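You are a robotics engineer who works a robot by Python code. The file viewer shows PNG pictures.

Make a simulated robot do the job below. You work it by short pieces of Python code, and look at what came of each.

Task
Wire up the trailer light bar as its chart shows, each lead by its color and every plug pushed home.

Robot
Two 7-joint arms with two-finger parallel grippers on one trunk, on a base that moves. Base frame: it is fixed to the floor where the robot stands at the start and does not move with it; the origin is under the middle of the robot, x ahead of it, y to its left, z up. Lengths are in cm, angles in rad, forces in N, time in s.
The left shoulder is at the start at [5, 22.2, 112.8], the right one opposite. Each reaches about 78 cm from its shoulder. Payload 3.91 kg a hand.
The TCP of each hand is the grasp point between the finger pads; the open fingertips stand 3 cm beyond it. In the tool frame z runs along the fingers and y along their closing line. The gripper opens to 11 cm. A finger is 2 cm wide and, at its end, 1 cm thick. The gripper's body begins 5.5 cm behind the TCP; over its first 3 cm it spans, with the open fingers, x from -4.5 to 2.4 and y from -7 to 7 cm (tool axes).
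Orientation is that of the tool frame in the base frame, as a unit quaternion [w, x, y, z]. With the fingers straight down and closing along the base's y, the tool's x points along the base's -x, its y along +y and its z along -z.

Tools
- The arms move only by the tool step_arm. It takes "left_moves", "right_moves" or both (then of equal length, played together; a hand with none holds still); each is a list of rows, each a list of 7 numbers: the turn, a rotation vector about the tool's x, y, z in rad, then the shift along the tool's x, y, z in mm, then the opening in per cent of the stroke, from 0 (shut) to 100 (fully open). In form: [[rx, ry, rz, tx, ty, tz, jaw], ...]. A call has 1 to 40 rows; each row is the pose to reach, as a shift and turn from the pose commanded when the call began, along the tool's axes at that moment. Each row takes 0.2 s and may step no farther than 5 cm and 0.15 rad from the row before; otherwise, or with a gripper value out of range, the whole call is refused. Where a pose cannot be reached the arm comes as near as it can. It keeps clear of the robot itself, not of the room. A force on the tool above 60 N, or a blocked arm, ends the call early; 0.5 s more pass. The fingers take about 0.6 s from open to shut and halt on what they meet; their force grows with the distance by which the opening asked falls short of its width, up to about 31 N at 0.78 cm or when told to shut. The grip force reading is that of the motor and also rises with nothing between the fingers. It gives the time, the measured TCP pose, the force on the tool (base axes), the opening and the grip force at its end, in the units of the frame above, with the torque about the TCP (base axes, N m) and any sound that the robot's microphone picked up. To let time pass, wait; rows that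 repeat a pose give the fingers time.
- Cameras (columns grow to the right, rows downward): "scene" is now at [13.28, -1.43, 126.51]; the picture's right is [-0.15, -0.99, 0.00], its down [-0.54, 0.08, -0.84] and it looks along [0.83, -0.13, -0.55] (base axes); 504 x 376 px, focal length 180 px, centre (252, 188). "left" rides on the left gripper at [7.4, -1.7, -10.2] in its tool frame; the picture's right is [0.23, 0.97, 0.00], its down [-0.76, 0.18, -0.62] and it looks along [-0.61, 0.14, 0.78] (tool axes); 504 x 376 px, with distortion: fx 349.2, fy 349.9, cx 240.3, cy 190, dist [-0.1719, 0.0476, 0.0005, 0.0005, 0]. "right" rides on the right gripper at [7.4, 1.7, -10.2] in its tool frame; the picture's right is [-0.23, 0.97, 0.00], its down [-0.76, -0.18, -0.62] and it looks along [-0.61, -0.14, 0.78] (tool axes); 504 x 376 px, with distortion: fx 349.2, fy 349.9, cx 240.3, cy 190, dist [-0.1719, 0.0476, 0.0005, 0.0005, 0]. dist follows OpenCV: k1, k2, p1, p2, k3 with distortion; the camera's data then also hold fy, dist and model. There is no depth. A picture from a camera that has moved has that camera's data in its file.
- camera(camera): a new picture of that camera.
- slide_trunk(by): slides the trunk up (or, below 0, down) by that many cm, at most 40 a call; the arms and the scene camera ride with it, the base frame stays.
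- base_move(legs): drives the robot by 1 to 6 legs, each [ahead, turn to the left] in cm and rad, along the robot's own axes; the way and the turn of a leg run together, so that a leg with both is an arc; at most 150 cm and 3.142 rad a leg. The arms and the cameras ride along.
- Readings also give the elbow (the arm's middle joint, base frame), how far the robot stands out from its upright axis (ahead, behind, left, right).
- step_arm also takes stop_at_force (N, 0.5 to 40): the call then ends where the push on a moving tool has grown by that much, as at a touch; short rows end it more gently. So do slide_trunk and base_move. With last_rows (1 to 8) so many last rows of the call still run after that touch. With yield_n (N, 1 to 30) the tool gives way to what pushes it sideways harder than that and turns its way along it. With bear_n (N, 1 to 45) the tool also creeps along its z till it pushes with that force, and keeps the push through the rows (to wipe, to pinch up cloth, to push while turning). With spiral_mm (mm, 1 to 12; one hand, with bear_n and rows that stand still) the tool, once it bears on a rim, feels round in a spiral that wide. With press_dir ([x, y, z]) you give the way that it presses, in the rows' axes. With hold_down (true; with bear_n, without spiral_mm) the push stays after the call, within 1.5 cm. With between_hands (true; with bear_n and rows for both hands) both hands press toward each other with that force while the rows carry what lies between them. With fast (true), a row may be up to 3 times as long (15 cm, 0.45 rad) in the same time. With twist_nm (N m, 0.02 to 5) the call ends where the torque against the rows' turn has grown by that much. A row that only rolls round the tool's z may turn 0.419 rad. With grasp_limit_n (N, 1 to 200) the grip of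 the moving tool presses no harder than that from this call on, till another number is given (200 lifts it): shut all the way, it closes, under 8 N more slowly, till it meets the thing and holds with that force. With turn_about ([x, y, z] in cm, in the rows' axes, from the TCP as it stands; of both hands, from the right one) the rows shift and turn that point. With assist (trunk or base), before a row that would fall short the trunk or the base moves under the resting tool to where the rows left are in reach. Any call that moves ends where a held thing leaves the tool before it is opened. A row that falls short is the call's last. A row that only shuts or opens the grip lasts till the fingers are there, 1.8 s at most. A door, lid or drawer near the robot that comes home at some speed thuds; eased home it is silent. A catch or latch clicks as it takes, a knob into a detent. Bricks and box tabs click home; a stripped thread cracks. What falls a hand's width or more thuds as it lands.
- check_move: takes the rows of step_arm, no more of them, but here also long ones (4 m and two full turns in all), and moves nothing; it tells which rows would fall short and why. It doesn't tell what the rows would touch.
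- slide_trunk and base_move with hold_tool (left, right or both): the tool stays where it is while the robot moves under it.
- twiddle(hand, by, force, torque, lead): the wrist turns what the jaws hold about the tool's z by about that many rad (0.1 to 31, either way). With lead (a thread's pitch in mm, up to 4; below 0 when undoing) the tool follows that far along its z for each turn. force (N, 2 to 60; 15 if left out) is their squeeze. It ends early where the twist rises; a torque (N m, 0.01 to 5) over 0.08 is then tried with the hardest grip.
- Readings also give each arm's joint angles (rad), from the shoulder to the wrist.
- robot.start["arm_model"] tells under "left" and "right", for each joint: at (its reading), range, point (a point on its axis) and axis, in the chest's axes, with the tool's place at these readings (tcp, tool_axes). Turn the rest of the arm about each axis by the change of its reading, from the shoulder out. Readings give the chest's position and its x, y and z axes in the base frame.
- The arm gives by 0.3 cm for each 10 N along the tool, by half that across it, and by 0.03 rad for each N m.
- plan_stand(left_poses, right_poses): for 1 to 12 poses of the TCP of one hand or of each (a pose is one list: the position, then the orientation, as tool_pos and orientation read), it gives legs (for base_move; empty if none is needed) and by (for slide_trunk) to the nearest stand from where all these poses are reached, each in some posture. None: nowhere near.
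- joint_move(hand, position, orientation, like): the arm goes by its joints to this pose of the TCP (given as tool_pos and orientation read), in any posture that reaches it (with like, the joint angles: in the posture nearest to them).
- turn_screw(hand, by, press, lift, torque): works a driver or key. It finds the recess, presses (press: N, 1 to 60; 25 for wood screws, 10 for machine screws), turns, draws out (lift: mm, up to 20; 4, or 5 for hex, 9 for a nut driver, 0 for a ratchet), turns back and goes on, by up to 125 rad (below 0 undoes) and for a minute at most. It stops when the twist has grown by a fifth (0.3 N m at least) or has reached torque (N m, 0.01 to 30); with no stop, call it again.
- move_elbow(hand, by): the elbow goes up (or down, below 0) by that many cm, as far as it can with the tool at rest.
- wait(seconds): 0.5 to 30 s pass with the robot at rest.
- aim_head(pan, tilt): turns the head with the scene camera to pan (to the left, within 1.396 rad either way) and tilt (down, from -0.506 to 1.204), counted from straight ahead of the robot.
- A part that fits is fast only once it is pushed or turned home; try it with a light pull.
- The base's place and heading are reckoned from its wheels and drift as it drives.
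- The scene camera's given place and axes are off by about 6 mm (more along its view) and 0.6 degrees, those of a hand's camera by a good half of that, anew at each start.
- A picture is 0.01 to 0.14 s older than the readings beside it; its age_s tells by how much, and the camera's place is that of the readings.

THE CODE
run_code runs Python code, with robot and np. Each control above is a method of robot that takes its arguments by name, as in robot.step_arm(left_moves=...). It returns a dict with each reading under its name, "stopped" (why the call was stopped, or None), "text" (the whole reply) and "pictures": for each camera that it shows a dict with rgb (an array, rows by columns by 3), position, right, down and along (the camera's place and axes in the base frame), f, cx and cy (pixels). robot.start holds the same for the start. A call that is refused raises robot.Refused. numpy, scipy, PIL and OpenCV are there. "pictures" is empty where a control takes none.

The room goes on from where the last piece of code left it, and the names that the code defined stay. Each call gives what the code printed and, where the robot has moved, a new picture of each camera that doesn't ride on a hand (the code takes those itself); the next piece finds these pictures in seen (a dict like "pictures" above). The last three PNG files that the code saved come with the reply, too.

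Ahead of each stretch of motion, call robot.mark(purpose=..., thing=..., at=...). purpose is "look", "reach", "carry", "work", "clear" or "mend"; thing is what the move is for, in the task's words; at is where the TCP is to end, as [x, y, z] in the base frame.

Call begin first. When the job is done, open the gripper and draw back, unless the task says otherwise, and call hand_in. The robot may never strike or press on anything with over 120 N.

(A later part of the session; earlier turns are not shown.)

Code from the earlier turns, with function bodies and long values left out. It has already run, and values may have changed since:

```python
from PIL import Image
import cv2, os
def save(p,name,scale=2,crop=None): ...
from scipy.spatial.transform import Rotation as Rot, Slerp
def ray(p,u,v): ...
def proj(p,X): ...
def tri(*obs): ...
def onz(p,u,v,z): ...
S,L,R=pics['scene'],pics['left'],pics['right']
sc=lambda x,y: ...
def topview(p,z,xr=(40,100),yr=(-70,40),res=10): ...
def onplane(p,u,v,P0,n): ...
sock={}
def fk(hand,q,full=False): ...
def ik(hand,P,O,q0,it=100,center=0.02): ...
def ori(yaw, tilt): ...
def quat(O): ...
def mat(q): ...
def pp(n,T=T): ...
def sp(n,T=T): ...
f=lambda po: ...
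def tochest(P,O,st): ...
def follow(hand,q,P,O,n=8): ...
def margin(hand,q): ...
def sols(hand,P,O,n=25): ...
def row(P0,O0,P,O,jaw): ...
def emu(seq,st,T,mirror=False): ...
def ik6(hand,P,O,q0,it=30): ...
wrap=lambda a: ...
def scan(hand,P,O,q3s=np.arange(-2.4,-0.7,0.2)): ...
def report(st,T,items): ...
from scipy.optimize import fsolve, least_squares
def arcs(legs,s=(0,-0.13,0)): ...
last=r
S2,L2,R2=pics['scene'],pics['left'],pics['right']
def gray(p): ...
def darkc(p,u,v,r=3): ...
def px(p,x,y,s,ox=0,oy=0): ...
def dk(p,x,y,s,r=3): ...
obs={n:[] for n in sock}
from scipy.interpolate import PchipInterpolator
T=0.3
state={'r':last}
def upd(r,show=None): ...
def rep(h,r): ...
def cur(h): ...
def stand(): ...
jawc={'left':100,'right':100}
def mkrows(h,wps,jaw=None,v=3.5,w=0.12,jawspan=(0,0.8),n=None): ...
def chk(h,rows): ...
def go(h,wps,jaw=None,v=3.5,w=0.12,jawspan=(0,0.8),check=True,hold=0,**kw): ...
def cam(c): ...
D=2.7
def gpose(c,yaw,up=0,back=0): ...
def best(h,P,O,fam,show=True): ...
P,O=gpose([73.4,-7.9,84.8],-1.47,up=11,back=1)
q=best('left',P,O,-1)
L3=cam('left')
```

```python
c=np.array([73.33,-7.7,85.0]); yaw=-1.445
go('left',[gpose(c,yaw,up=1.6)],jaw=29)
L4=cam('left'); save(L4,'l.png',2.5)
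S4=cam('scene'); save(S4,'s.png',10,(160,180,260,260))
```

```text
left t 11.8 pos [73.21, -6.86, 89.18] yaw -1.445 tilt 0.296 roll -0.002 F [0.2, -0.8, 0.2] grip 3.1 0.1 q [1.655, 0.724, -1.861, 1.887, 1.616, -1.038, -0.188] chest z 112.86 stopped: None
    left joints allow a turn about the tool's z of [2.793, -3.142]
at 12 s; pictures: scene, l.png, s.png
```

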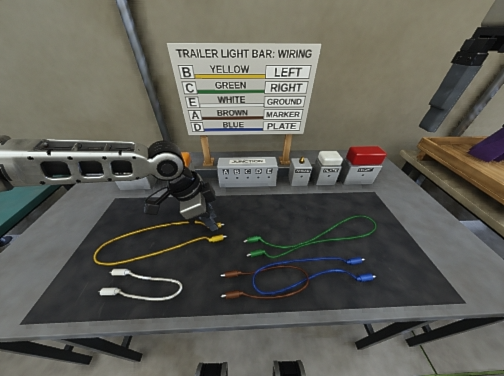

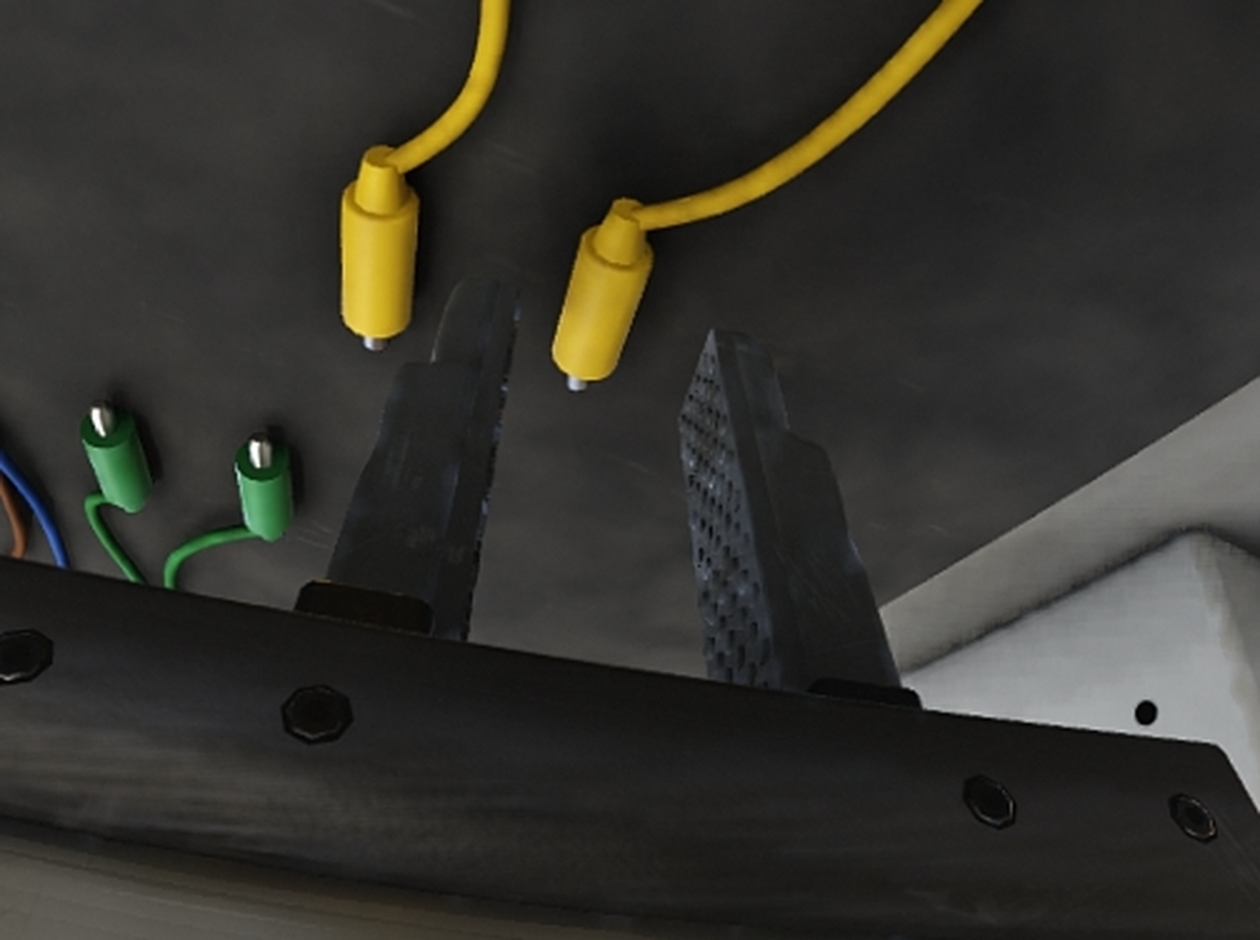

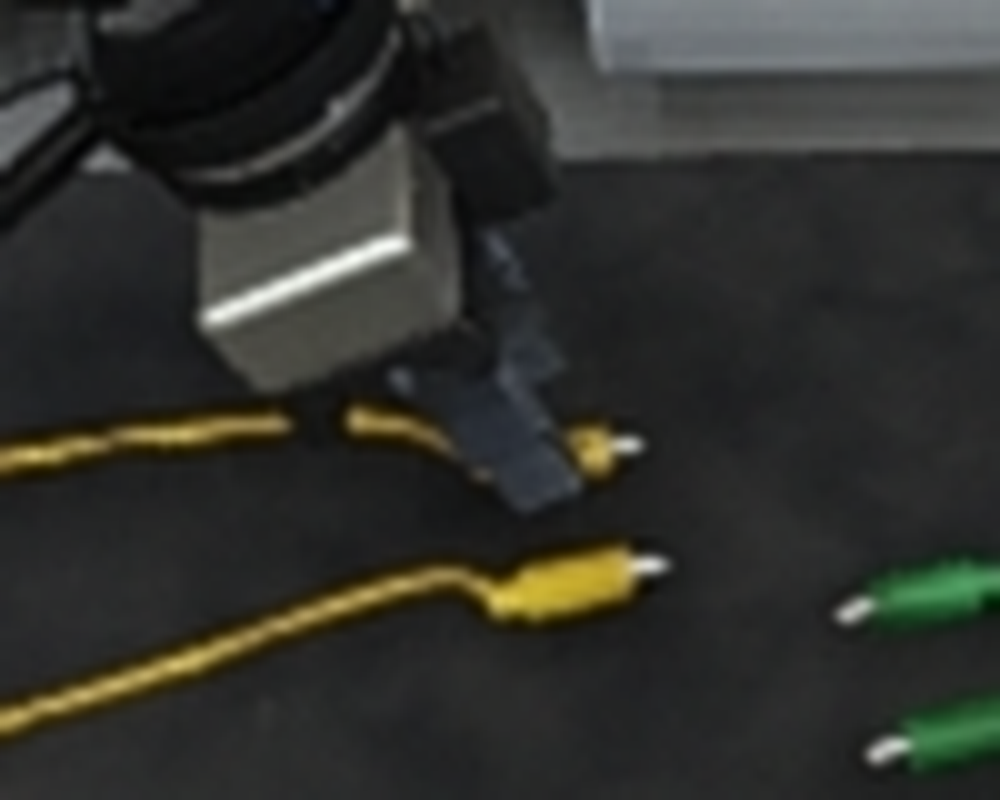

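```python
P,O=cur('left'); w=state['r']['left_grip_width']
for t,(x,y) in (((1,w/2,3),(712,328)),((-1,w/2,3),(679,415)),((1,-w/2,3),(521,282))):
    print(t,(proj(L4,P+O@np.array(t))+.5)*2.5-.5,(x,y), O.T@(onplane(*px(L4,x,y,2.5),P+3*O[:,2],O[:,2])-P))
RB,LB=0.70,2.8
def frame(yaw,pit):
    a=np.array([np.cos(yaw)*np.cos(pit),np.sin(yaw)*np.cos(pit),np.sin(pit)]); b=np.array([-np.sin(yaw),np.cos(yaw),0]); return a,b,np.cross(a,b)
def circ(c,b,n,r,k=48):
    t=np.linspace(0,2*np.pi,k,endpoint=False)[:,None]; return c+r*(np.cos(t)*b+np.sin(t)*n)
def colscore(rgb,col):
    f=rgb.astype(np.float32); r,g,b=f[...,0],f[...,1],f[...,2]
    return dict(y=(r+g)/2-b,g=g-(r+b)/2,bl=b-(r+g)/2,br=r-b,w=(r+g+b)/3)[col]
def outline(p,c,yaw,pit,rb=None,lb=None):
    rb=rb or RB; lb=lb or LB
    a,b,n=frame(yaw,pit); v=p['position']-c; va=v@a; vp=v-va*a; d=np.linalg.norm(vp); e1=vp/d; e2=np.cross(a,e1)
    al=np.arccos(rb/d); pts=[];nr=[]
    for sg in (1,-1):
        m=np.cos(al)*e1+sg*np.sin(al)*e2
        for s in np.linspace(-.45,.45,10): pts.append(c+s*lb*a+rb*m); nr.append(m)
    for end in (1,-1):
        if va*end<lb/2: ts=np.linspace(-al*0.9,al*0.9,12)
        else: ts=np.r_[np.linspace(al+0.15,al+0.75,4),-np.linspace(al+0.15,al+0.75,4)]
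        for t in ts:
            m=np.cos(t)*e1+np.sin(t)*e2; X=c+end*lb/2*a+rb*m; tg=np.cross(a,m); nn=np.cross(tg,X-p['position']); nn/=np.linalg.norm(nn)
            if nn@(X-c)<0: nn=-nn
            pts.append(X); nr.append(nn)
    pts=np.array(pts); uv=proj(p,pts).T; nn=proj(p,pts+0.01*np.array(nr)).T-uv
    return uv,nn/np.linalg.norm(nn,axis=1)[:,None]
from scipy.ndimage import map_coordinates, gaussian_filter1d
def edges(sc_,uv,nn,rg):
    ts=np.arange(-rg,rg+.01,0.25); Q=uv[:,None]+ts[None,:,None]*nn[:,None]
    v=map_coordinates(sc_,[Q[...,1],Q[...,0]],order=1,mode='nearest'); g=-gaussian_filter1d(v,3,axis=1,order=1,mode='nearest')
    i=g.argmax(1); s=g.max(1); return uv+ts[i][:,None]*nn,np.clip(s/np.median(s),0,1)
def fitplug(p,col,x0,build,rgs=(7,5,3,2.5)):
    sc_=colscore(p['rgb'],col); x=np.array(x0,float)
    for rg in rgs:
        uv,nn=outline(p,*build(x)); E,wt=edges(sc_,uv,nn,rg)
        s=least_squares(lambda x:((outline(p,*build(x))[0]-E)*nn).sum(1)*wt,x,loss='cauchy',f_scale=0.7 if rg<4 else 2,diff_step=None); x=s.x
    return x,float(np.sqrt(np.mean(s.fun**2)))
def overlay(p,plugs=(),pts=(),name='o.png',half=60,s=8,center=None):
    cu=proj(p,plugs[0][0] if center is None else center); x0=int(np.clip(cu[0]-half,0,504-2*half)); y0=int(np.clip(cu[1]-half,0,376-2*half))
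    im=cv2.resize(p['rgb'][y0:y0+2*half,x0:x0+2*half],None,fx=s,fy=s,interpolation=cv2.INTER_CUBIC)
    im=(255*(im/255.)**0.75).astype(np.uint8)
    def dots(X,col,r=1):
        for u in np.atleast_2d(proj(p,X).T): cv2.circle(im,(int(round((u[0]-x0+.5)*s-.5)),int(round((u[1]-y0+.5)*s-.5))),r,col,-1)
    for c,yaw,pit in plugs:
        a,b,n=frame(yaw,pit)
        dots(circ(c+a*LB/2,b,n,RB),(255,0,0)); dots(circ(c-a*LB/2,b,n,RB),(255,0,0)); dots(c+a*(LB/2+1),(0,255,255),2)
    for X in pts: dots(np.array(X),(255,0,255),2)
    Image.fromarray(im).save(name)
for z in (84.8,85,85.2):
    x,e=fitplug(L4,'y',[73.35,-7.9,-1.445,0.7,2.8],lambda x:(np.array([x[0],x[1],z]),x[2],0,x[3],x[4])); print(z,np.round(x,3).tolist(),e)
    x3,e=fitplug(L3,'y',[73.35,-7.9,-1.445,0.7,2.8],lambda x:(np.array([x[0],x[1],z]),x[2],0,x[3],x[4])); print('  L3',np.round(x3,3).tolist(),e)
    x3,e=fitplug(L2,'y',[73.35,-7.9,-1.445,0.7,2.8],lambda x:(np.array([x[0],x[1],z]),x[2],0,x[3],x[4]),(3,2.5,2)); print('  L2',np.round(x3,3).tolist(),e)
overlay(L4,[(np.array([x[0],x[1],z]),x[2],0)],[P+O@np.array([a,b*w/2,3]) for a in (1,-1) for b in (1,-1)])
```

```text
(1, 1.55, 3) [703.03 322.18] (712, 328) [0.93 1.73 3.  ]
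(-1, 1.55, 3) [670.85 416.48] (679, 415) [-0.94  1.69  3.  ]
(1, -1.55, 3) [523.4  284.05] (521, 282) [ 1.03 -1.59  3.  ]
84.8 [73.291, -8.062, -1.446, 0.65, 2.816] 0.09897053747819562
  L3 [73.318, -8.086, -1.451, 0.643, 2.8] 0.11366240242975446
Traceback (most recent call last):
  File "code14", line 54, in <module>
    x3,e=fitplug(L2,'y',[73.35,-7.9,-1.445,0.7,2.8],lambda x:(np.array([x[0],x[1],z]),x[2],0,x[3],x[4]),(3,2.5,2)); print('  L2',np.round(x3,3).tolist(),e)
         ~~~~~~~^^^^^^^^^^^^^^^^^^^^^^^^^^^^^^^^^^^^^^^^^^^^^^^^^^^^^^^^^^^^^^^^^^^^^^^^^^^^^^^^^^^^^^^^^^^^^^^^^^
  File "code14", line 38, in fitplug
    s=least_squares(lambda x:((outline(p,*build(x))[0]-E)*nn).sum(1)*wt,x,loss='cauchy',f_scale=0.7 if rg<4 else 2,diff_step=None); x=s.x
  File "code14", line 38, in <lambda>
    s=least_squares(lambda x:((outline(p,*build(x))[0]-E)*nn).sum(1)*wt,x,loss='cauchy',f_scale=0.7 if rg<4 else 2,diff_step=None); x=s.x
                               ~~~~~~~~~~~~~~~~~~~~~~~^~
ValueError: operands could not be broadcast together with shapes (44,2) (40,2)
at 12 s; pictures: none, as the robot has not moved
```

```python
RB,LB=0.65,2.8
def outline(p,c,yaw,pit,rb=None,lb=None):
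    rb=rb or RB; lb=lb or LB
    a,b,n=frame(yaw,pit); v=p['position']-c; va=v@a; vp=v-va*a; d=np.linalg.norm(vp); e1=vp/d; e2=np.cross(a,e1)
    al=np.arccos(rb/d); pts=[];nr=[]
    for sg in (1,-1):
        m=np.cos(al)*e1+sg*np.sin(al)*e2
        for s in np.linspace(-.45,.45,10): pts.append(c+s*lb*a+rb*m); nr.append(m)
    for end in (1,-1):
        if va*end<lb/2: ts=np.linspace(-al*0.9,al*0.9,12)
        else: ts=np.r_[np.linspace(al+0.15,al+0.7,6),-np.linspace(al+0.15,al+0.7,6)]
        m=np.cos(ts)[:,None]*e1+np.sin(ts)[:,None]*e2; X=c+end*lb/2*a+rb*m; nn=np.cross(np.cross(a,m),X-p['position']); nn/=np.linalg.norm(nn,axis=1)[:,None]
        nn*=np.sign((nn*(X-c)).sum(1))[:,None]
        pts+=list(X); nr+=list(nn)
    pts=np.array(pts); uv=proj(p,pts).T; nn=proj(p,pts+0.01*np.array(nr)).T-uv
    return uv,nn/np.linalg.norm(nn,axis=1)[:,None]
ZP={'left':84.85,'right':84.85}
def lying(p,col,x0,z,rgs=(9,6,3,2.5)):
    x,e=fitplug(p,col,x0,lambda x:(np.array([x[0],x[1],z]),x[2],0),rgs); print('plug',col,np.round(x,3).tolist(),'rms %.2f'%e); return np.array([x[0],x[1],z]),x[2]
c,yaw=lying(L4,'y',[73.3,-8,-1.445],84.85)
cyn,yawyn=lying(L4,'y',[69.2,-8.4,-1.445],84.85)
YOFF={'left':0.06,'right':0.0}
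def gp(h,c,yaw,up=0,back=0):
    a,b,n=frame(yaw,0); return gpose(c-0.25*a-YOFF[h]*b,yaw,up,back)
P,O=gp('left',c,yaw)
print(P)
P0,O0=cur('left')
rows=[row(P0,O0,P+[0,0,u],O,29) for u in (1.3,0.85,0.5,0.3,0.15,0.05,-0.05,-0.15,-0.25,-0.35,-0.45)]
r=upd(robot.step_arm(left_moves=rows,stop_at_force=2.5),'left')
```

```text
plug y [73.278, -8.017, -1.445] rms 0.14
plug y [69.155, -8.531, -1.45] rms 0.17
[73.09 -6.99 87.43]
left t 14.4 pos [73.11, -6.89, 87.4] yaw -1.445 tilt 0.296 roll -0.002 F [-0.1, 0.0, -0.2] grip 3.1 0.0 q [1.616, 0.714, -1.874, 1.874, 1.578, -1.011, -0.183] chest z 112.86 stopped: stopped in row 10 (left hand): the force on the tool changed by as much as was asked; the commanded pose now lies on the row's line, as far along as the tool got
    left joints allow a turn about the tool's z of [2.793, -3.142]
    stopped in row 10 (left hand) the force on the tool changed by as much as was asked; the commanded pose now lies on the row's line, as far along as the tool got
at 14 s; pictures: scene
```

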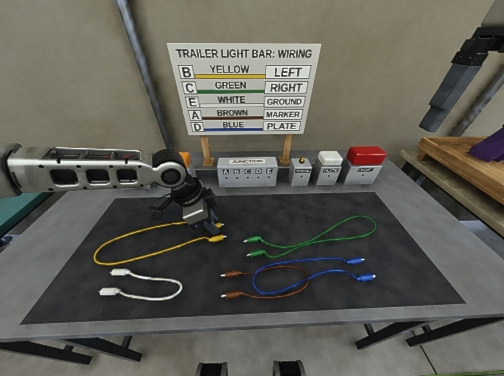

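```python
def grip(h,up=0.0,jaw=0):
    P,O=cur(h); r=robot.step_arm(**{h+'_moves':[row(P,O,P+[0,0,up],O,jaw)]*(2 if up else 1)}); jawc[h]=jaw; return upd(r,h)
held={}
def inhand(h,col,p=None,c0=None):
    p=p or cam(h); P,O=cur(h); yaw=wrap(np.arctan2(O[1,1],O[0,1])-np.pi/2); tl=np.arcsin(-O[2,0])
    ct,pt=held.get(h,(np.array([-0.24,YOFF[h],D+0.06]),0.0)) if c0 is None else (O.T@(c0-P),0.0)
    x0=np.r_[P+O@ct,yaw,tl-T+pt]
    x,e=fitplug(p,col,x0,lambda x:(x[:3],x[3],x[4]),(5,3,2.5))
    print('in hand',O.T@(x[:3]-P),'dyaw %.3f pitch %.3f rms %.2f'%(wrap(x[3]-yaw),x[4],e),'centre',x[:3])
    return p,x
grip('left',0.05)
p,x=inhand('left','y',c0=c)
overlay(p,[(x[:3],x[3],x[4])])
lying(p,'y',[c[0],c[1],yaw],84.85,(4,3,2))
```

```text
left t 15.1 pos [73.1, -6.89, 87.41] yaw -1.445 tilt 0.296 roll -0.002 F [0.2, 0.1, 0.2] grip 1.16 30.8 q [1.616, 0.714, -1.873, 1.874, 1.578, -1.011, -0.183] chest z 112.86 stopped: None
    left joints allow a turn about the tool's z of [2.793, -3.142]
in hand [-0.56  0.1   2.84] dyaw -0.005 pitch 0.041 rms 0.31 centre [73.37 -8.23 84.85]
plug y [73.371, -8.212, -1.438] rms 0.32
at 15 s; pictures: scene, o.png
```

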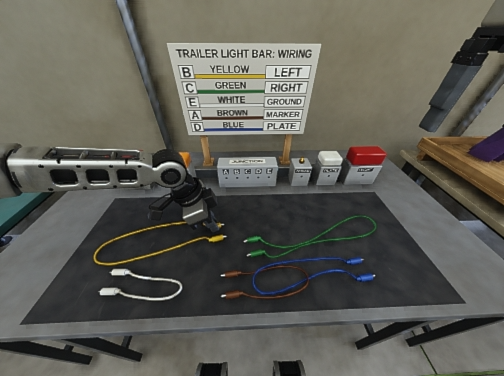

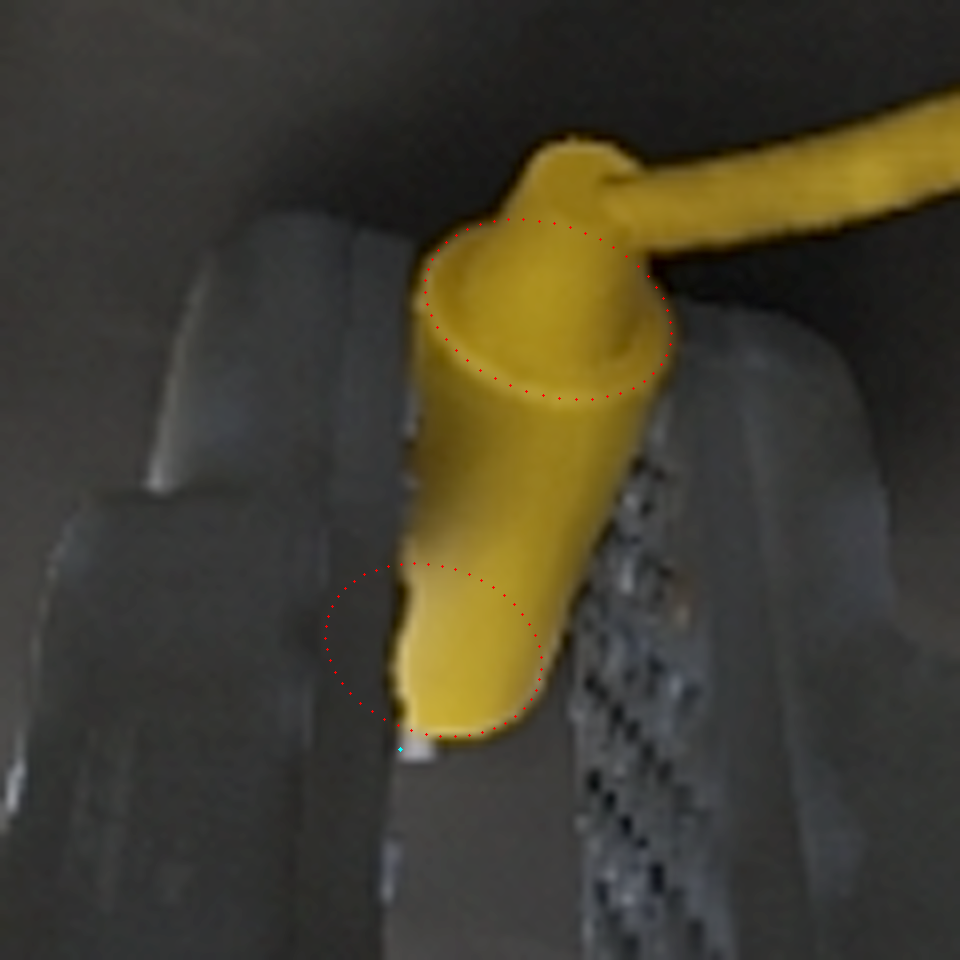

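```python
def fitplug(p,col,x0,build,rgs=(7,5,3,2.5),mask=None,prior=None):
    sc_=colscore(p['rgb'],col); x=np.array(x0,float)
    for rg in rgs:
        uv,nn=outline(p,*build(x)); E,wt=edges(sc_,uv,nn,rg)
        if mask is not None: wt=wt*mask(uv)
        def res(x):
            r=((outline(p,*build(x))[0]-E)*nn).sum(1)*wt
            return r if prior is None else np.r_[r,prior(x)]
        s=least_squares(res,x,loss='cauchy',f_scale=0.5 if rg<4 else 2); x=s.x
    return x,float(np.sqrt(np.mean(s.fun**2)))
def inhand(h,col,p=None,c0=None):
    p=p or cam(h); P,O=cur(h); yaw=wrap(np.arctan2(O[1,1],O[0,1])-np.pi/2); tl=np.arcsin(-O[2,0])
    ct,pt=held.get(h,(np.array([-0.45,YOFF[h],D+0.06]),0.0)) if c0 is None else (O.T@(c0-P),0.0)
    x0=np.r_[P+O@ct,yaw,tl-T+pt]; sg=-1 if h=='left' else 1; w=state['r'][h+'_grip_width']
    box=np.array([P+O@np.array([a,YOFF[h]+sg*b,z]) for a in (1,-1) for b in (w/2,w/2+1) for z in (3,-3)])
    hull=cv2.convexHull(proj(p,box).T.astype(np.float32))
    mask=lambda uv:np.array([cv2.pointPolygonTest(hull,(float(u),float(v)),True)<-0.5 for u,v in uv])*1.0
    x,e=fitplug(p,col,x0,lambda x:(x[:3],x[3],x[4]),(5,3,2.5),mask,lambda x:[0.3*wrap(x[3]-yaw)/0.01,0.3*((O.T@(x[:3]-P))[1]-YOFF[h])/0.05,0.3*((O.T@(x[:3]-P))[2]-ct[2])/0.15])
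    held[h]=(O.T@(x[:3]-P),x[4]-(tl-T))
    print('in hand',held[h][0],'dyaw %.3f pitch %.3f rms %.2f'%(wrap(x[3]-yaw),x[4],e),'centre',x[:3],'tip',x[:3]+2.4*frame(x[3],x[4])[0])
    return p,x
p,x=inhand('left','y',p=p,c0=c)
ZS=88.7
for n in ['MARKER','A','B','C','D','E']: print(n,onz(*obs[n][1],ZS))
oA=dk(L4,1146,713,2.5,7); print('A',tri(obs['A'][1],oA),tri(obs['A'][2],oA))
def adj(p,x):
    q=dict(p); Rm=np.column_stack([p['right'],p['down'],p['along']]); R2_=Rm@Rot.from_rotvec(x[:3]).as_matrix()
    q['right'],q['down'],q['along']=R2_.T; q['position']=p['position']+Rm@x[3:6]; return q
known=[(obs[n][0],onz(*obs[n][1],ZS)) for n in ['MARKER','A','B','C','D','E']]+[(px(S2,650,677,3),np.array([73.28,-8.02,84.85])),(px(S2,654,714,3),cyn),(px(S2,730,723,3),np.array([67.33,-15.2,84.85])),(px(S2,356,816,3),onz(*px(L2,1134,106,2.5),84.85)),(px(S2,324,875,3),onz(*px(L2,1173,32,2.5),84.85)),(px(S2,345,594,3),onz(*px(L2,1109,497,2.5),84.2))]
s=least_squares(lambda x:np.r_[np.concatenate([(proj(adj(o[0],x),X)-o[1:])/0.4 for o,X in known]),x[:3]/0.008,x[3:]/0.6],np.zeros(6)); xs=s.x; print(xs*[100,100,100,1,1,1],s.fun)
for n in obs: print(n,onz(adj(S2,xs),*obs[n][0][1:],ZS))
```

```text
in hand [-0.52  0.08  2.76] dyaw -0.007 pitch 0.030 rms 0.11 centre [73.34 -8.17 84.92] tip [ 73.63 -10.55  84.99]
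MARKER [91.78  3.83 88.7 ]
A [ 90.12 -11.95  88.7 ]
B [ 89.73 -15.54  88.7 ]
C [ 89.34 -19.12  88.7 ]
D [ 88.95 -22.71  88.7 ]
E [ 88.57 -26.29  88.7 ]
A (array([ 90.19, -11.93,  88.67]), [0.0366093442307533, 0.03660934423076914]) (array([ 90.22, -11.97,  88.68]), [0.043950057527457675, 0.043950057527458265])
[-0.2   0.65  0.32 -0.01 -0.12 -1.42] [ 0.58  0.11  0.45 -0.4   0.41 -0.59 -0.03 -0.45  0.31 -0.52  0.12 -0.52
 -1.5   1.09 -0.09  1.16  1.04  0.59 -0.65 -0.26  0.27 -1.5  -0.71  1.52
 -0.25  0.82  0.4  -0.02 -0.2  -2.36]
LEFT [93.59 19.94 88.7 ]
MARKER [91.81  3.91 88.7 ]
A [ 90.03 -11.89  88.7 ]
B [ 89.6  -15.47  88.7 ]
C [ 89.23 -19.11  88.7 ]
D [ 88.84 -22.64  88.7 ]
E [ 88.45 -26.25  88.7 ]
GROUND [ 87.19 -37.49  88.7 ]
PLATE [ 86.14 -46.9   88.7 ]
RIGHT [ 84.85 -58.82  88.7 ]
at 15 s; pictures: none, as the robot has not moved
```

```python
yawB=-0.108; nB,bB,_=frame(yawB,0)
sA=np.array([90.15,-11.95,88.7])
sock={n:sA+bB*s for n,s in dict(LEFT=32.0,MARKER=15.87,A=0,B=-3.6,C=-7.2,D=-10.8,E=-14.4,GROUND=-25.73,PLATE=-35.2,RIGHT=-47.2).items()}
def tipt(h):
    ct,pt=held[h]; return ct+2.4*np.array([-np.cos(T-pt)*1,0,np.sin(T-pt)])
def spose(h,s,gap,side=0,up=0):
    O=ori(yawB,T-held[h][1]); return s-gap*nB+side*bB+np.array([0,0,up])-O@tipt(h),O
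P,O=cur('left'); print(P+O@tipt('left'))
Pe,Oe=spose('left',sock['LEFT'],1.6,-0.6)
robot.mark(purpose='carry',thing='yellow lead plug to the LEFT lamp',at=[float(a) for a in spose('left',sock['LEFT'],0)[0]])
go('left',[(P+[0.3,0.5,4.5],O),(Pe-4*nB-5*bB+[0,0,1.5],ori(yawB-0.25,T)),(Pe,Oe)])
p,x=inhand('left','y')
overlay(p,[(x[:3],x[3],x[4])],[sock['LEFT']],half=80,s=6); save(p,'l.png',2)
```

```text
[ 73.64 -10.55  84.99]
left t 18.8 pos [88.3, 19.82, 91.05] yaw -0.102 tilt 0.267 roll -0.005 F [0.3, -0.2, 0.0] grip 1.16 30.3 q [1.703, 1.012, -1.883, 1.382, 1.578, -1.14, 0.4] chest z 112.68 stopped: None
    left joints allow a turn about the tool's z of [3.316, -2.618]
in hand [-0.5  -0.02  2.82] dyaw -0.016 pitch -0.007 rms 0.13 centre [89.51 19.66 88.47] tip [91.89 19.38 88.45]
at 19 s; pictures: scene, o.png, l.png
```

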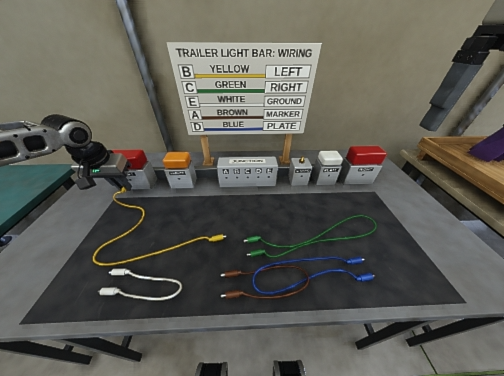

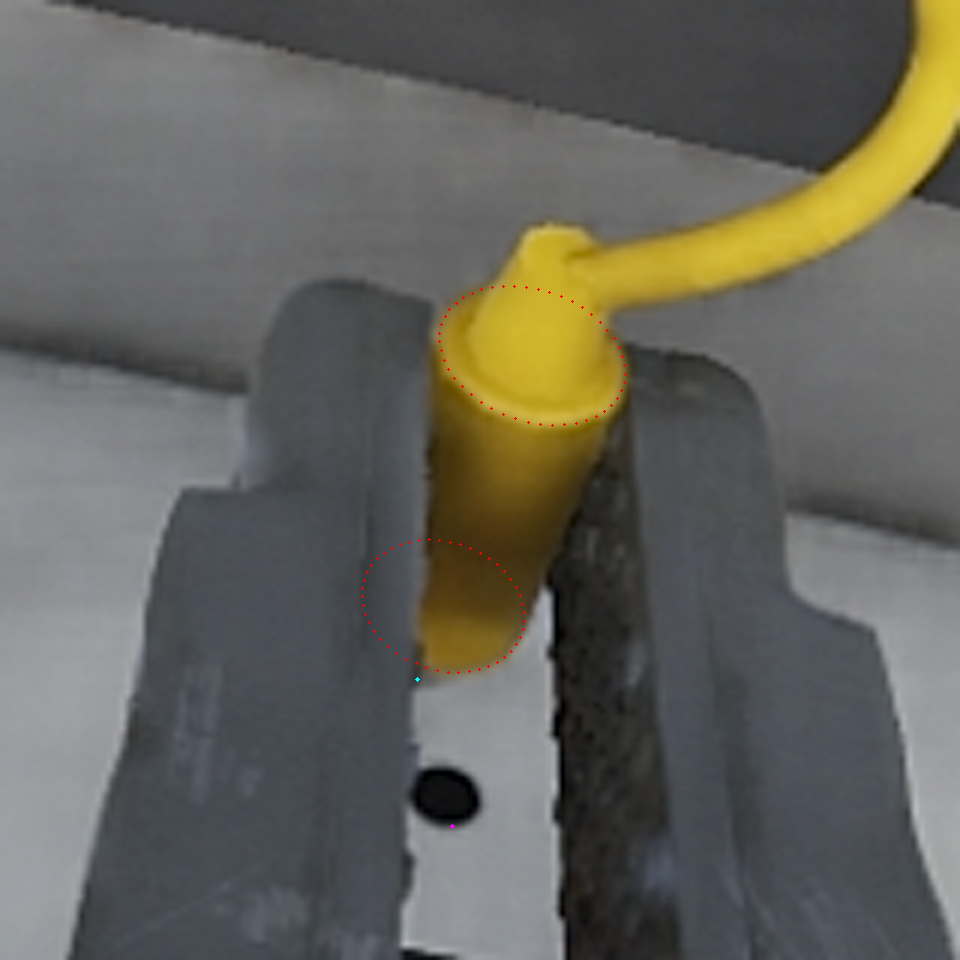

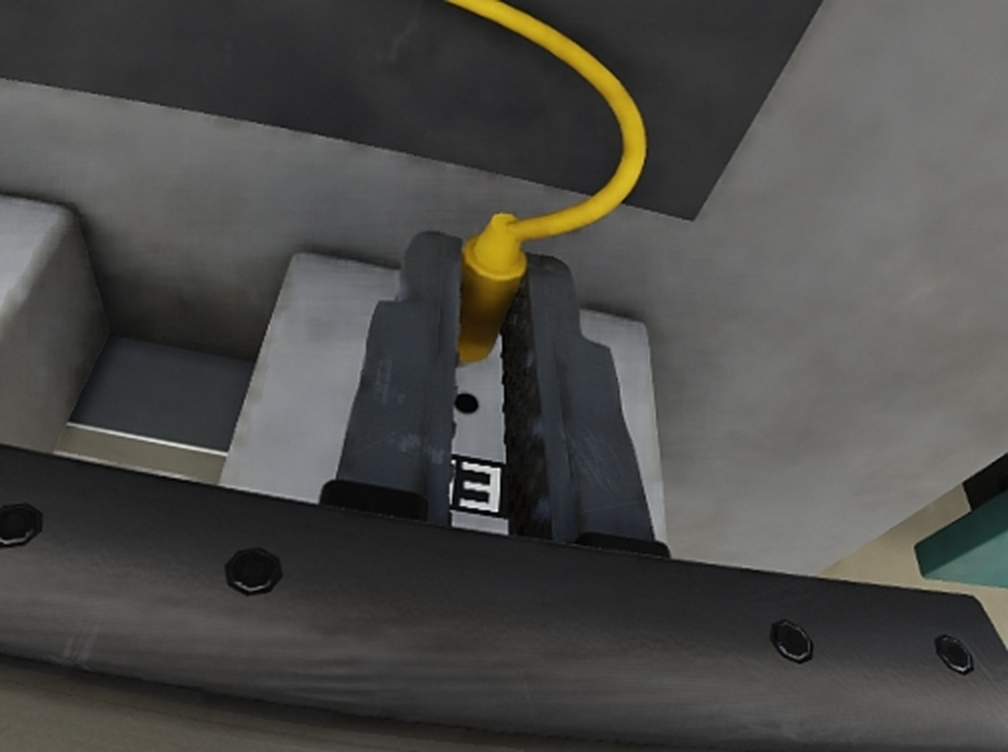

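```python
def findsock(p,s,search=14):
    u,v=proj(p,s); g=cv2.GaussianBlur(p['rgb'].max(2).astype(np.float32),(0,0),2.5)-cv2.GaussianBlur(p['rgb'].max(2).astype(np.float32),(0,0),5)
    u0,v0=int(round(u)),int(round(v)); w=g[v0-search:v0+search+1,u0-search//2:u0+search//2+1]; i,j=np.unravel_index(w.argmin(),w.shape)
    u,v=u0-search//2+j,v0-search+i
    G=gray(p); t=np.linspace(0,2*np.pi,36,endpoint=False); nn=np.c_[np.cos(t),np.sin(t)]
    X=onplane(p,u,v,s,nB); x=np.array([0,0,0.27])
    for rg in (3,2):
        ring=lambda x:proj(p,X+(x[0]+x[2]*nn[:,:1])*bB+(x[1]+x[2]*nn[:,1:])*np.array([0,0,1.])).T
        uv=ring(x); n2=uv-uv.mean(0); n2/=np.linalg.norm(n2,axis=1)[:,None]
        E,wt=edges(-G,uv,n2,rg); x=least_squares(lambda x:((ring(x)-E)*n2).sum(1)*wt**2,x,loss='cauchy',f_scale=0.4).x
    X=X+x[0]*bB+[0,0,x[1]]; u,v=proj(p,X)
    print('socket px %.1f %.1f radius %.3f on plane'%(u,v,x[2]),X,'at height',onz(p,u,v,s[2]),'expected',s)
    return X,(p,u,v)
X,oL=findsock(p,sock['LEFT'])
for xy in ((305,253),(400,268),(585,310),(640,321)):
    B=onz(*px(p,*xy,2),84.2); print(B,(B-sA)@nB,(B-sA)@bB, onplane(*px(p,*xy,2),sA,nB))
print(onz(*px(p,694,220,2),84.2),onz(*px(L2,1109,497,2.5),84.2))
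for xy in ((340,412),(630,462),(775,488),(870,502)):
    B=onz(*px(L2,*xy,2.5),84.2); print(B,(B-sA)@nB,(B-sA)@bB)
P,O=cur('left'); print(O.T@(p['position']-P),O.T@p['along'],O.T@p['right'])
r=robot.camera(camera='left'); print(r['text']); p2=r['pictures']['left']; findsock(p2,sock['LEFT']);
```

```text
socket px 232.8 201.3 radius 0.326 on plane [93.59 19.78 88.4 ] at height [93.16 19.76 88.7 ] expected [93.6  19.86 88.7 ]
[92.98 14.59 84.2 ] -0.05074862957053744 26.69386865264529 [93.03 14.58 84.15]
[93.12 17.43 84.2 ] -0.21003914704185317 29.53401904461903 [93.33 17.41 83.99]
[93.89 23.2  84.2 ] -0.06596315580515112 35.34764984295595 [93.96 23.22 84.14]
[94.05 25.01 84.2 ] -0.10567947289467382 37.16704542134747 [94.16 25.05 84.1 ]
[89.82 25.26 84.2 ] [90.   25.44 84.2 ]
[ 88.71 -28.57  84.2 ] 0.3549440711972475 -16.67480765222831
[90.71 -9.54 84.2 ] 0.3008784845185416 2.4590324612614705
[91.84  0.57 84.2 ] 0.3300393444919084 12.631586254594442
[92.35  7.55 84.2 ] 0.08153777824324046 19.627500830459983
[  7.43  -1.83 -10.21] [-0.61  0.14  0.78] [ 0.23  0.97 -0.  ]
taken
socket px 232.8 201.3 radius 0.328 on plane [93.59 19.78 88.4 ] at height [93.16 19.76 88.7 ] expected [93.6  19.86 88.7 ]
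at 19 s; pictures: none, as the robot has not moved
```

```python
def align(h,x,s,gap=0.35,fixpitch=True):
    P,O=cur(h); tip=x[:3]+2.4*frame(x[3],x[4])[0]
    yaw=wrap(np.arctan2(O[1,1],O[0,1])-np.pi/2)
    dp=x[4] if (fixpitch and abs(x[4])>0.02) else 0; dy=wrap(yawB-x[3]); dy=dy if abs(dy)>0.02 else 0
    Rm=Rot.from_rotvec(dp*bB+dy*np.array([0,0,1.])).as_matrix()
    Pn=s-gap*nB+Rm@(P-tip); print('shift',Pn-P)
    return go(h,[(Pn,Rm@O)],v=1.0,check=False)
def press(h,f=18,spiral=3,n=2):
    P,O=cur(h); kw=dict(spiral_mm=spiral) if spiral else {}
    r=robot.step_arm(**{h+'_moves':[[0,0,0,0,0,0,0]]*n},bear_n=f,press_dir=[float(a) for a in O.T@nB],**kw); upd(r,h)
    d=cur(h)[0]-P; print('went in %.2f side %.2f up %.2f'%(d@nB,d@bB,d[2])); return r
align('left',x,np.array([93.48,19.78,88.48]),0.4)
robot.mark(purpose='work',thing='yellow lead plug into the LEFT lamp socket',at=[float(a) for a in cur('left')[0]+1.4*nB])
r=press('left')
p,x=inhand('left','y')
overlay(p,[(x[:3],x[3],x[4])],[],half=80,s=6); save(cam('scene'),'s.png',12,(80,140,170,210))
```

```text
shift [1.19 0.44 0.03]
left t 19.8 pos [89.37, 20.28, 91.23] yaw -0.104 tilt 0.265 roll -0.004 F [-0.9, 1.1, 0.1] grip 1.16 30.9 q [1.691, 0.981, -1.871, 1.309, 1.599, -1.143, 0.354] chest z 112.68 stopped: None
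    left joints allow a turn about the tool's z of [3.316, -2.618]
left t 24.3 pos [91.1, 20.02, 91.38] yaw -0.106 tilt 0.161 roll -0.014 F [-4.6, 0.1, 1.7] grip 1.16 31.4 q [1.656, 0.85, -1.836, 1.072, 1.695, -1.262, 0.225] chest z 112.68 stopped: stopped in row 2 (left hand): it sank and bears again, or is held from two sides; the commanded pose is now the measured one
    left_mean force [-7.44, 0.62, 0.08]
    right_mean force [0.01, 0.07, 0.01]
    left joints allow a turn about the tool's z of [3.142, -2.793]
    the left tool went since the first touch [0.86, -0.06, 0.23]
    heard snap
    stopped in row 2 (left hand) it sank and bears again, or is held from two sides; the commanded pose is now the measured one
went in 1.75 side -0.07 up 0.15
in hand [-0.51  0.09  2.71] dyaw -0.012 pitch -0.111 rms 0.12 centre [92.04 19.98 88.78] tip [94.41 19.7  88.52]
at 24 s; pictures: scene, o.png, s.png
```

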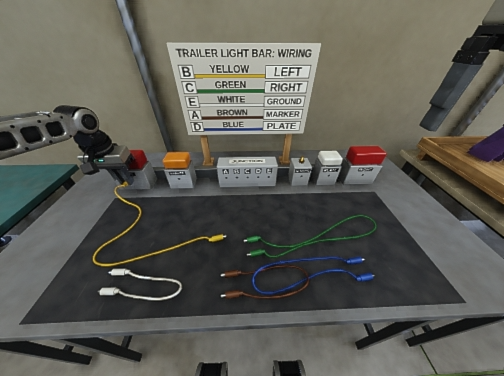

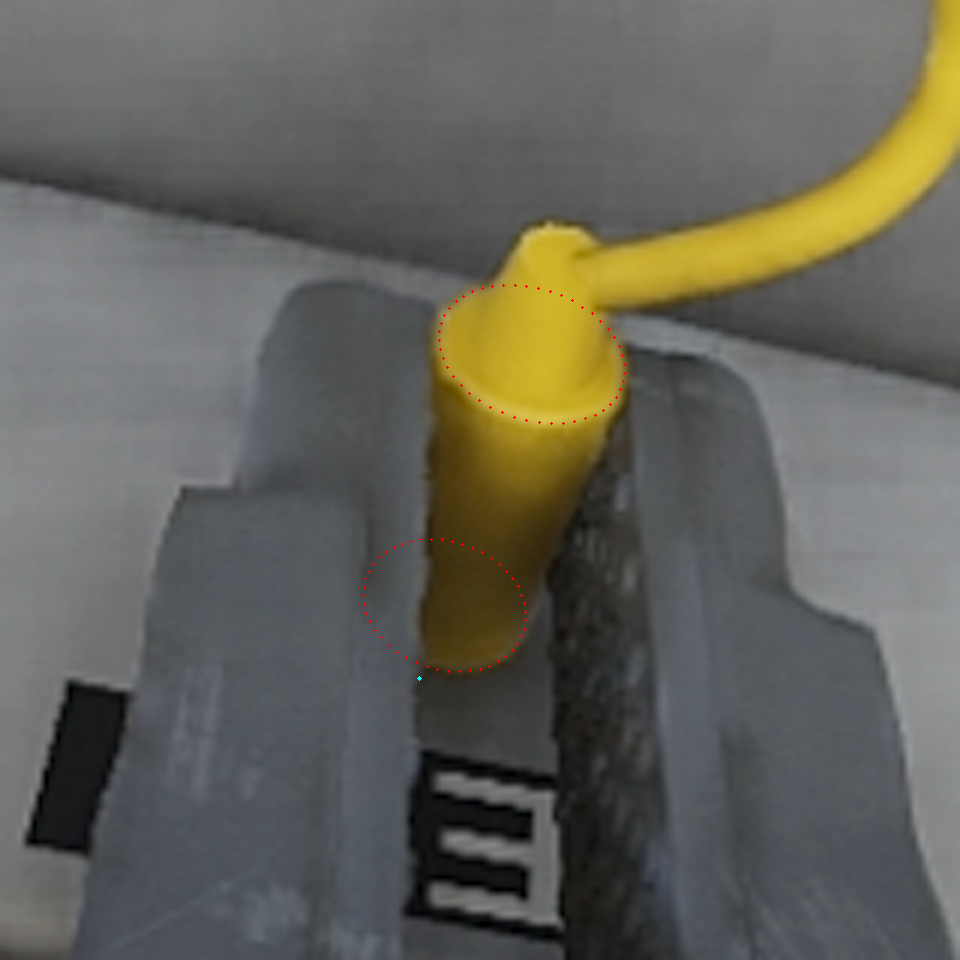

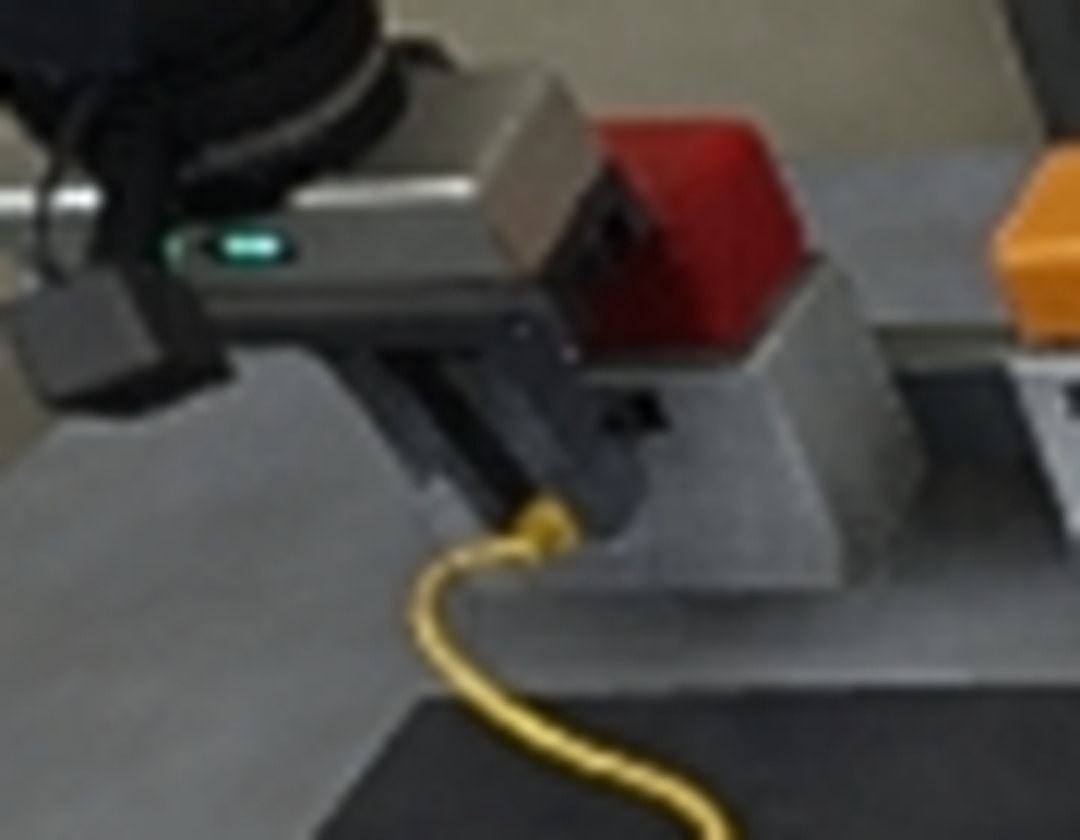

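```python
def pull(h,d=0.12):
    P,O=cur(h)
    rows=[row(P,O,P-d*k*nB,O,0) for k in (0.5,1,1,1)]
    r=upd(robot.step_arm(**{h+'_moves':rows}),h); dd=cur(h)[0]-P
    print('moved %.2f'%(dd@nB),'pull force %.1f'%(np.array(r.get(h+'_mean force',r[h+'_wrist_force']))@nB)); return r
r=pull('left',0.15)
```

```text
left t 25.1 pos [91.09, 20.02, 91.36] yaw -0.108 tilt 0.167 roll -0.013 F [-1.6, 0.1, 2.5] grip 1.16 30.9 q [1.656, 0.855, -1.834, 1.079, 1.691, -1.257, 0.229] chest z 112.68 stopped: None
    left_mean force [-1.21, 0.38, 1.88]
    right_mean force [0.05, 0.09, 0.06]
    left joints allow a turn about the tool's z of [3.142, -2.793]
moved -0.01 pull force -1.2
at 25 s; pictures: scene
```

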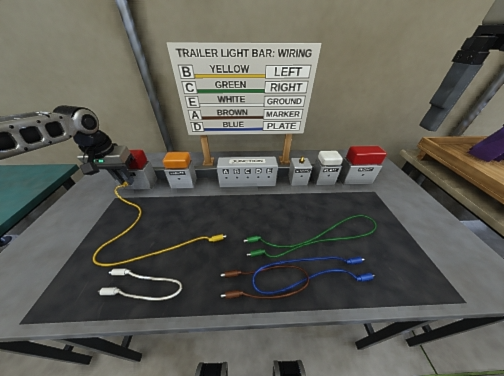

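```python
r=pull('left',0.2)
```

```text
left t 26.0 pos [91.07, 20.02, 91.35] yaw -0.107 tilt 0.173 roll -0.011 F [3.9, -0.2, 0.8] grip 1.16 30.4 q [1.658, 0.862, -1.834, 1.093, 1.686, -1.25, 0.236] chest z 112.68 stopped: None
    left_mean force [3.81, 0.29, 0.66]
    right_mean force [0.51, 0.04, 0.13]
    left joints allow a turn about the tool's z of [3.142, -2.793]
moved -0.02 pull force 3.8
at 26 s; pictures: scene
```

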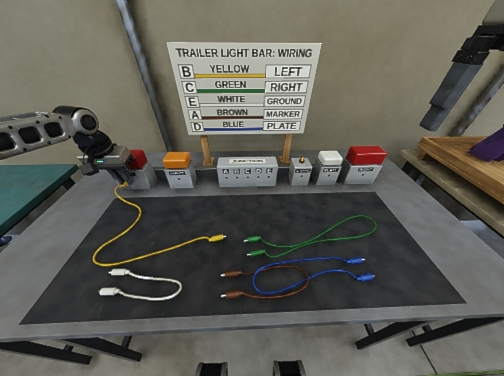

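```python
def release(h,jaw=21,relax=0.12):
    P,O=cur(h); r=robot.step_arm(**{h+'_moves':[row(P,O,P+relax*nB,O,jaw)]*2}); jawc[h]=jaw; return upd(r,h)
P,O=cur('left')
robot.mark(purpose='clear',thing='yellow lead plug in the LEFT lamp',at=[float(a) for a in P-1.5*nB+[0,0,3]])
release('left',29)
pa=cam('left')
xx,e=fitplug(pa,'y',np.r_[x[:3],yawB,0],lambda x:(x[:3],x[3],x[4]),(7,5,3,2.5)); print('seated',np.round(xx,3).tolist(),e,'front',xx[:3]+1.4*frame(xx[3],xx[4])[0])
overlay(pa,[],[],center=xx[:3],name='a.png',half=50)
```

```text
left t 26.6 pos [90.95, 20.17, 91.08] yaw -0.107 tilt 0.163 roll -0.011 F [0.4, -0.2, 0.2] grip 3.16 0.1 q [1.653, 0.855, -1.834, 1.079, 1.689, -1.258, 0.227] chest z 112.68 stopped: None
    left joints allow a turn about the tool's z of [3.142, -2.793]
seated [91.864, 20.051, 88.771, -0.114, -0.072] 0.11644370419665447 front [93.25 19.89 88.67]
at 27 s; pictures: scene, a.png
```

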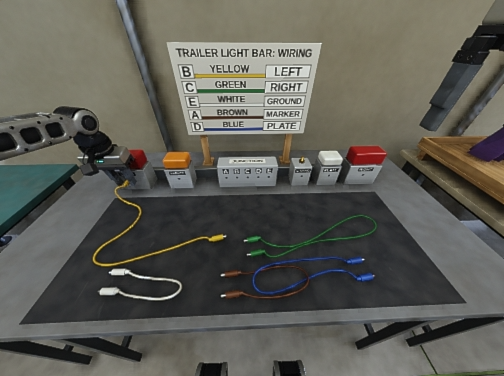

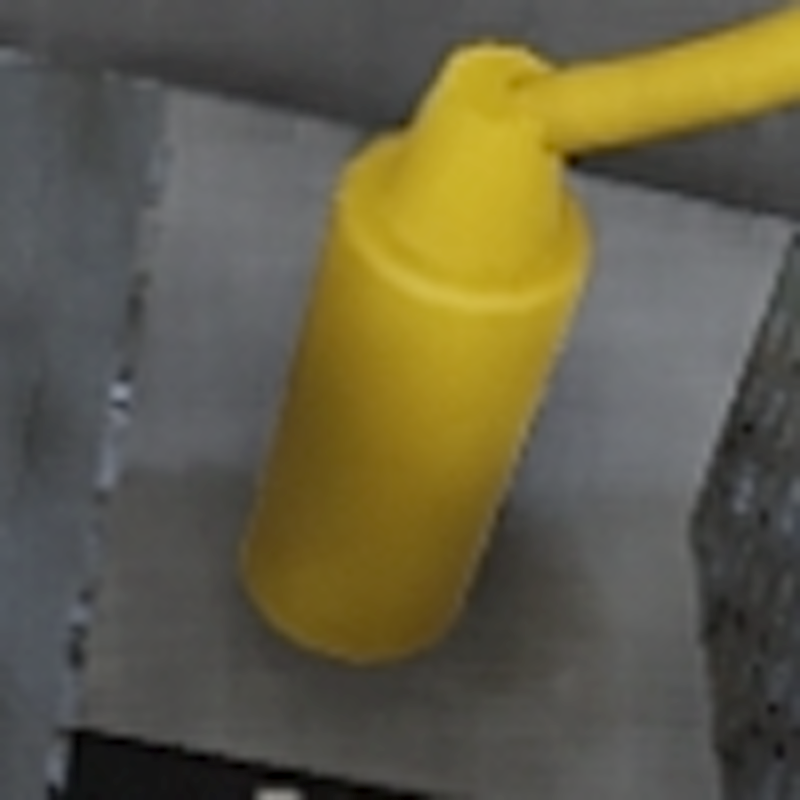

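```python
P,O=cur('left')
Pg,Og=gp('left',cyn,yawyn,up=2.0)
robot.mark(purpose='reach',thing='second yellow lead plug',at=[float(a) for a in gp('left',cyn,yawyn)[0]])
go('left',[(P-1.5*nB+[0,0,3],ori(yawB,0.22)),(P-6*nB-3*bB+[0,0,4.5],ori(yawB-0.2,T)),(Pg+[0.5,1,3.5],ori(yawyn+0.05,T)),(Pg,Og)],jaw=29)
p=cam('left'); c,yaw=lying(p,'y',[cyn[0],cyn[1],yawyn],84.85)
overlay(p,[(c,yaw,0)],half=80,s=5)
```

```text
left t 30.3 pos [69.2, -7.63, 89.62] yaw -1.451 tilt 0.300 roll -0.005 F [0.0, 0.3, 0.1] grip 3.16 0.2 q [1.628, 0.754, -1.815, 2.047, 1.532, -1.07, -0.04] chest z 112.8 stopped: None
    left joints allow a turn about the tool's z of [2.967, -2.967]
plug y [69.26, -8.705, -1.448] rms 0.18
at 30 s; pictures: scene, o.png
```

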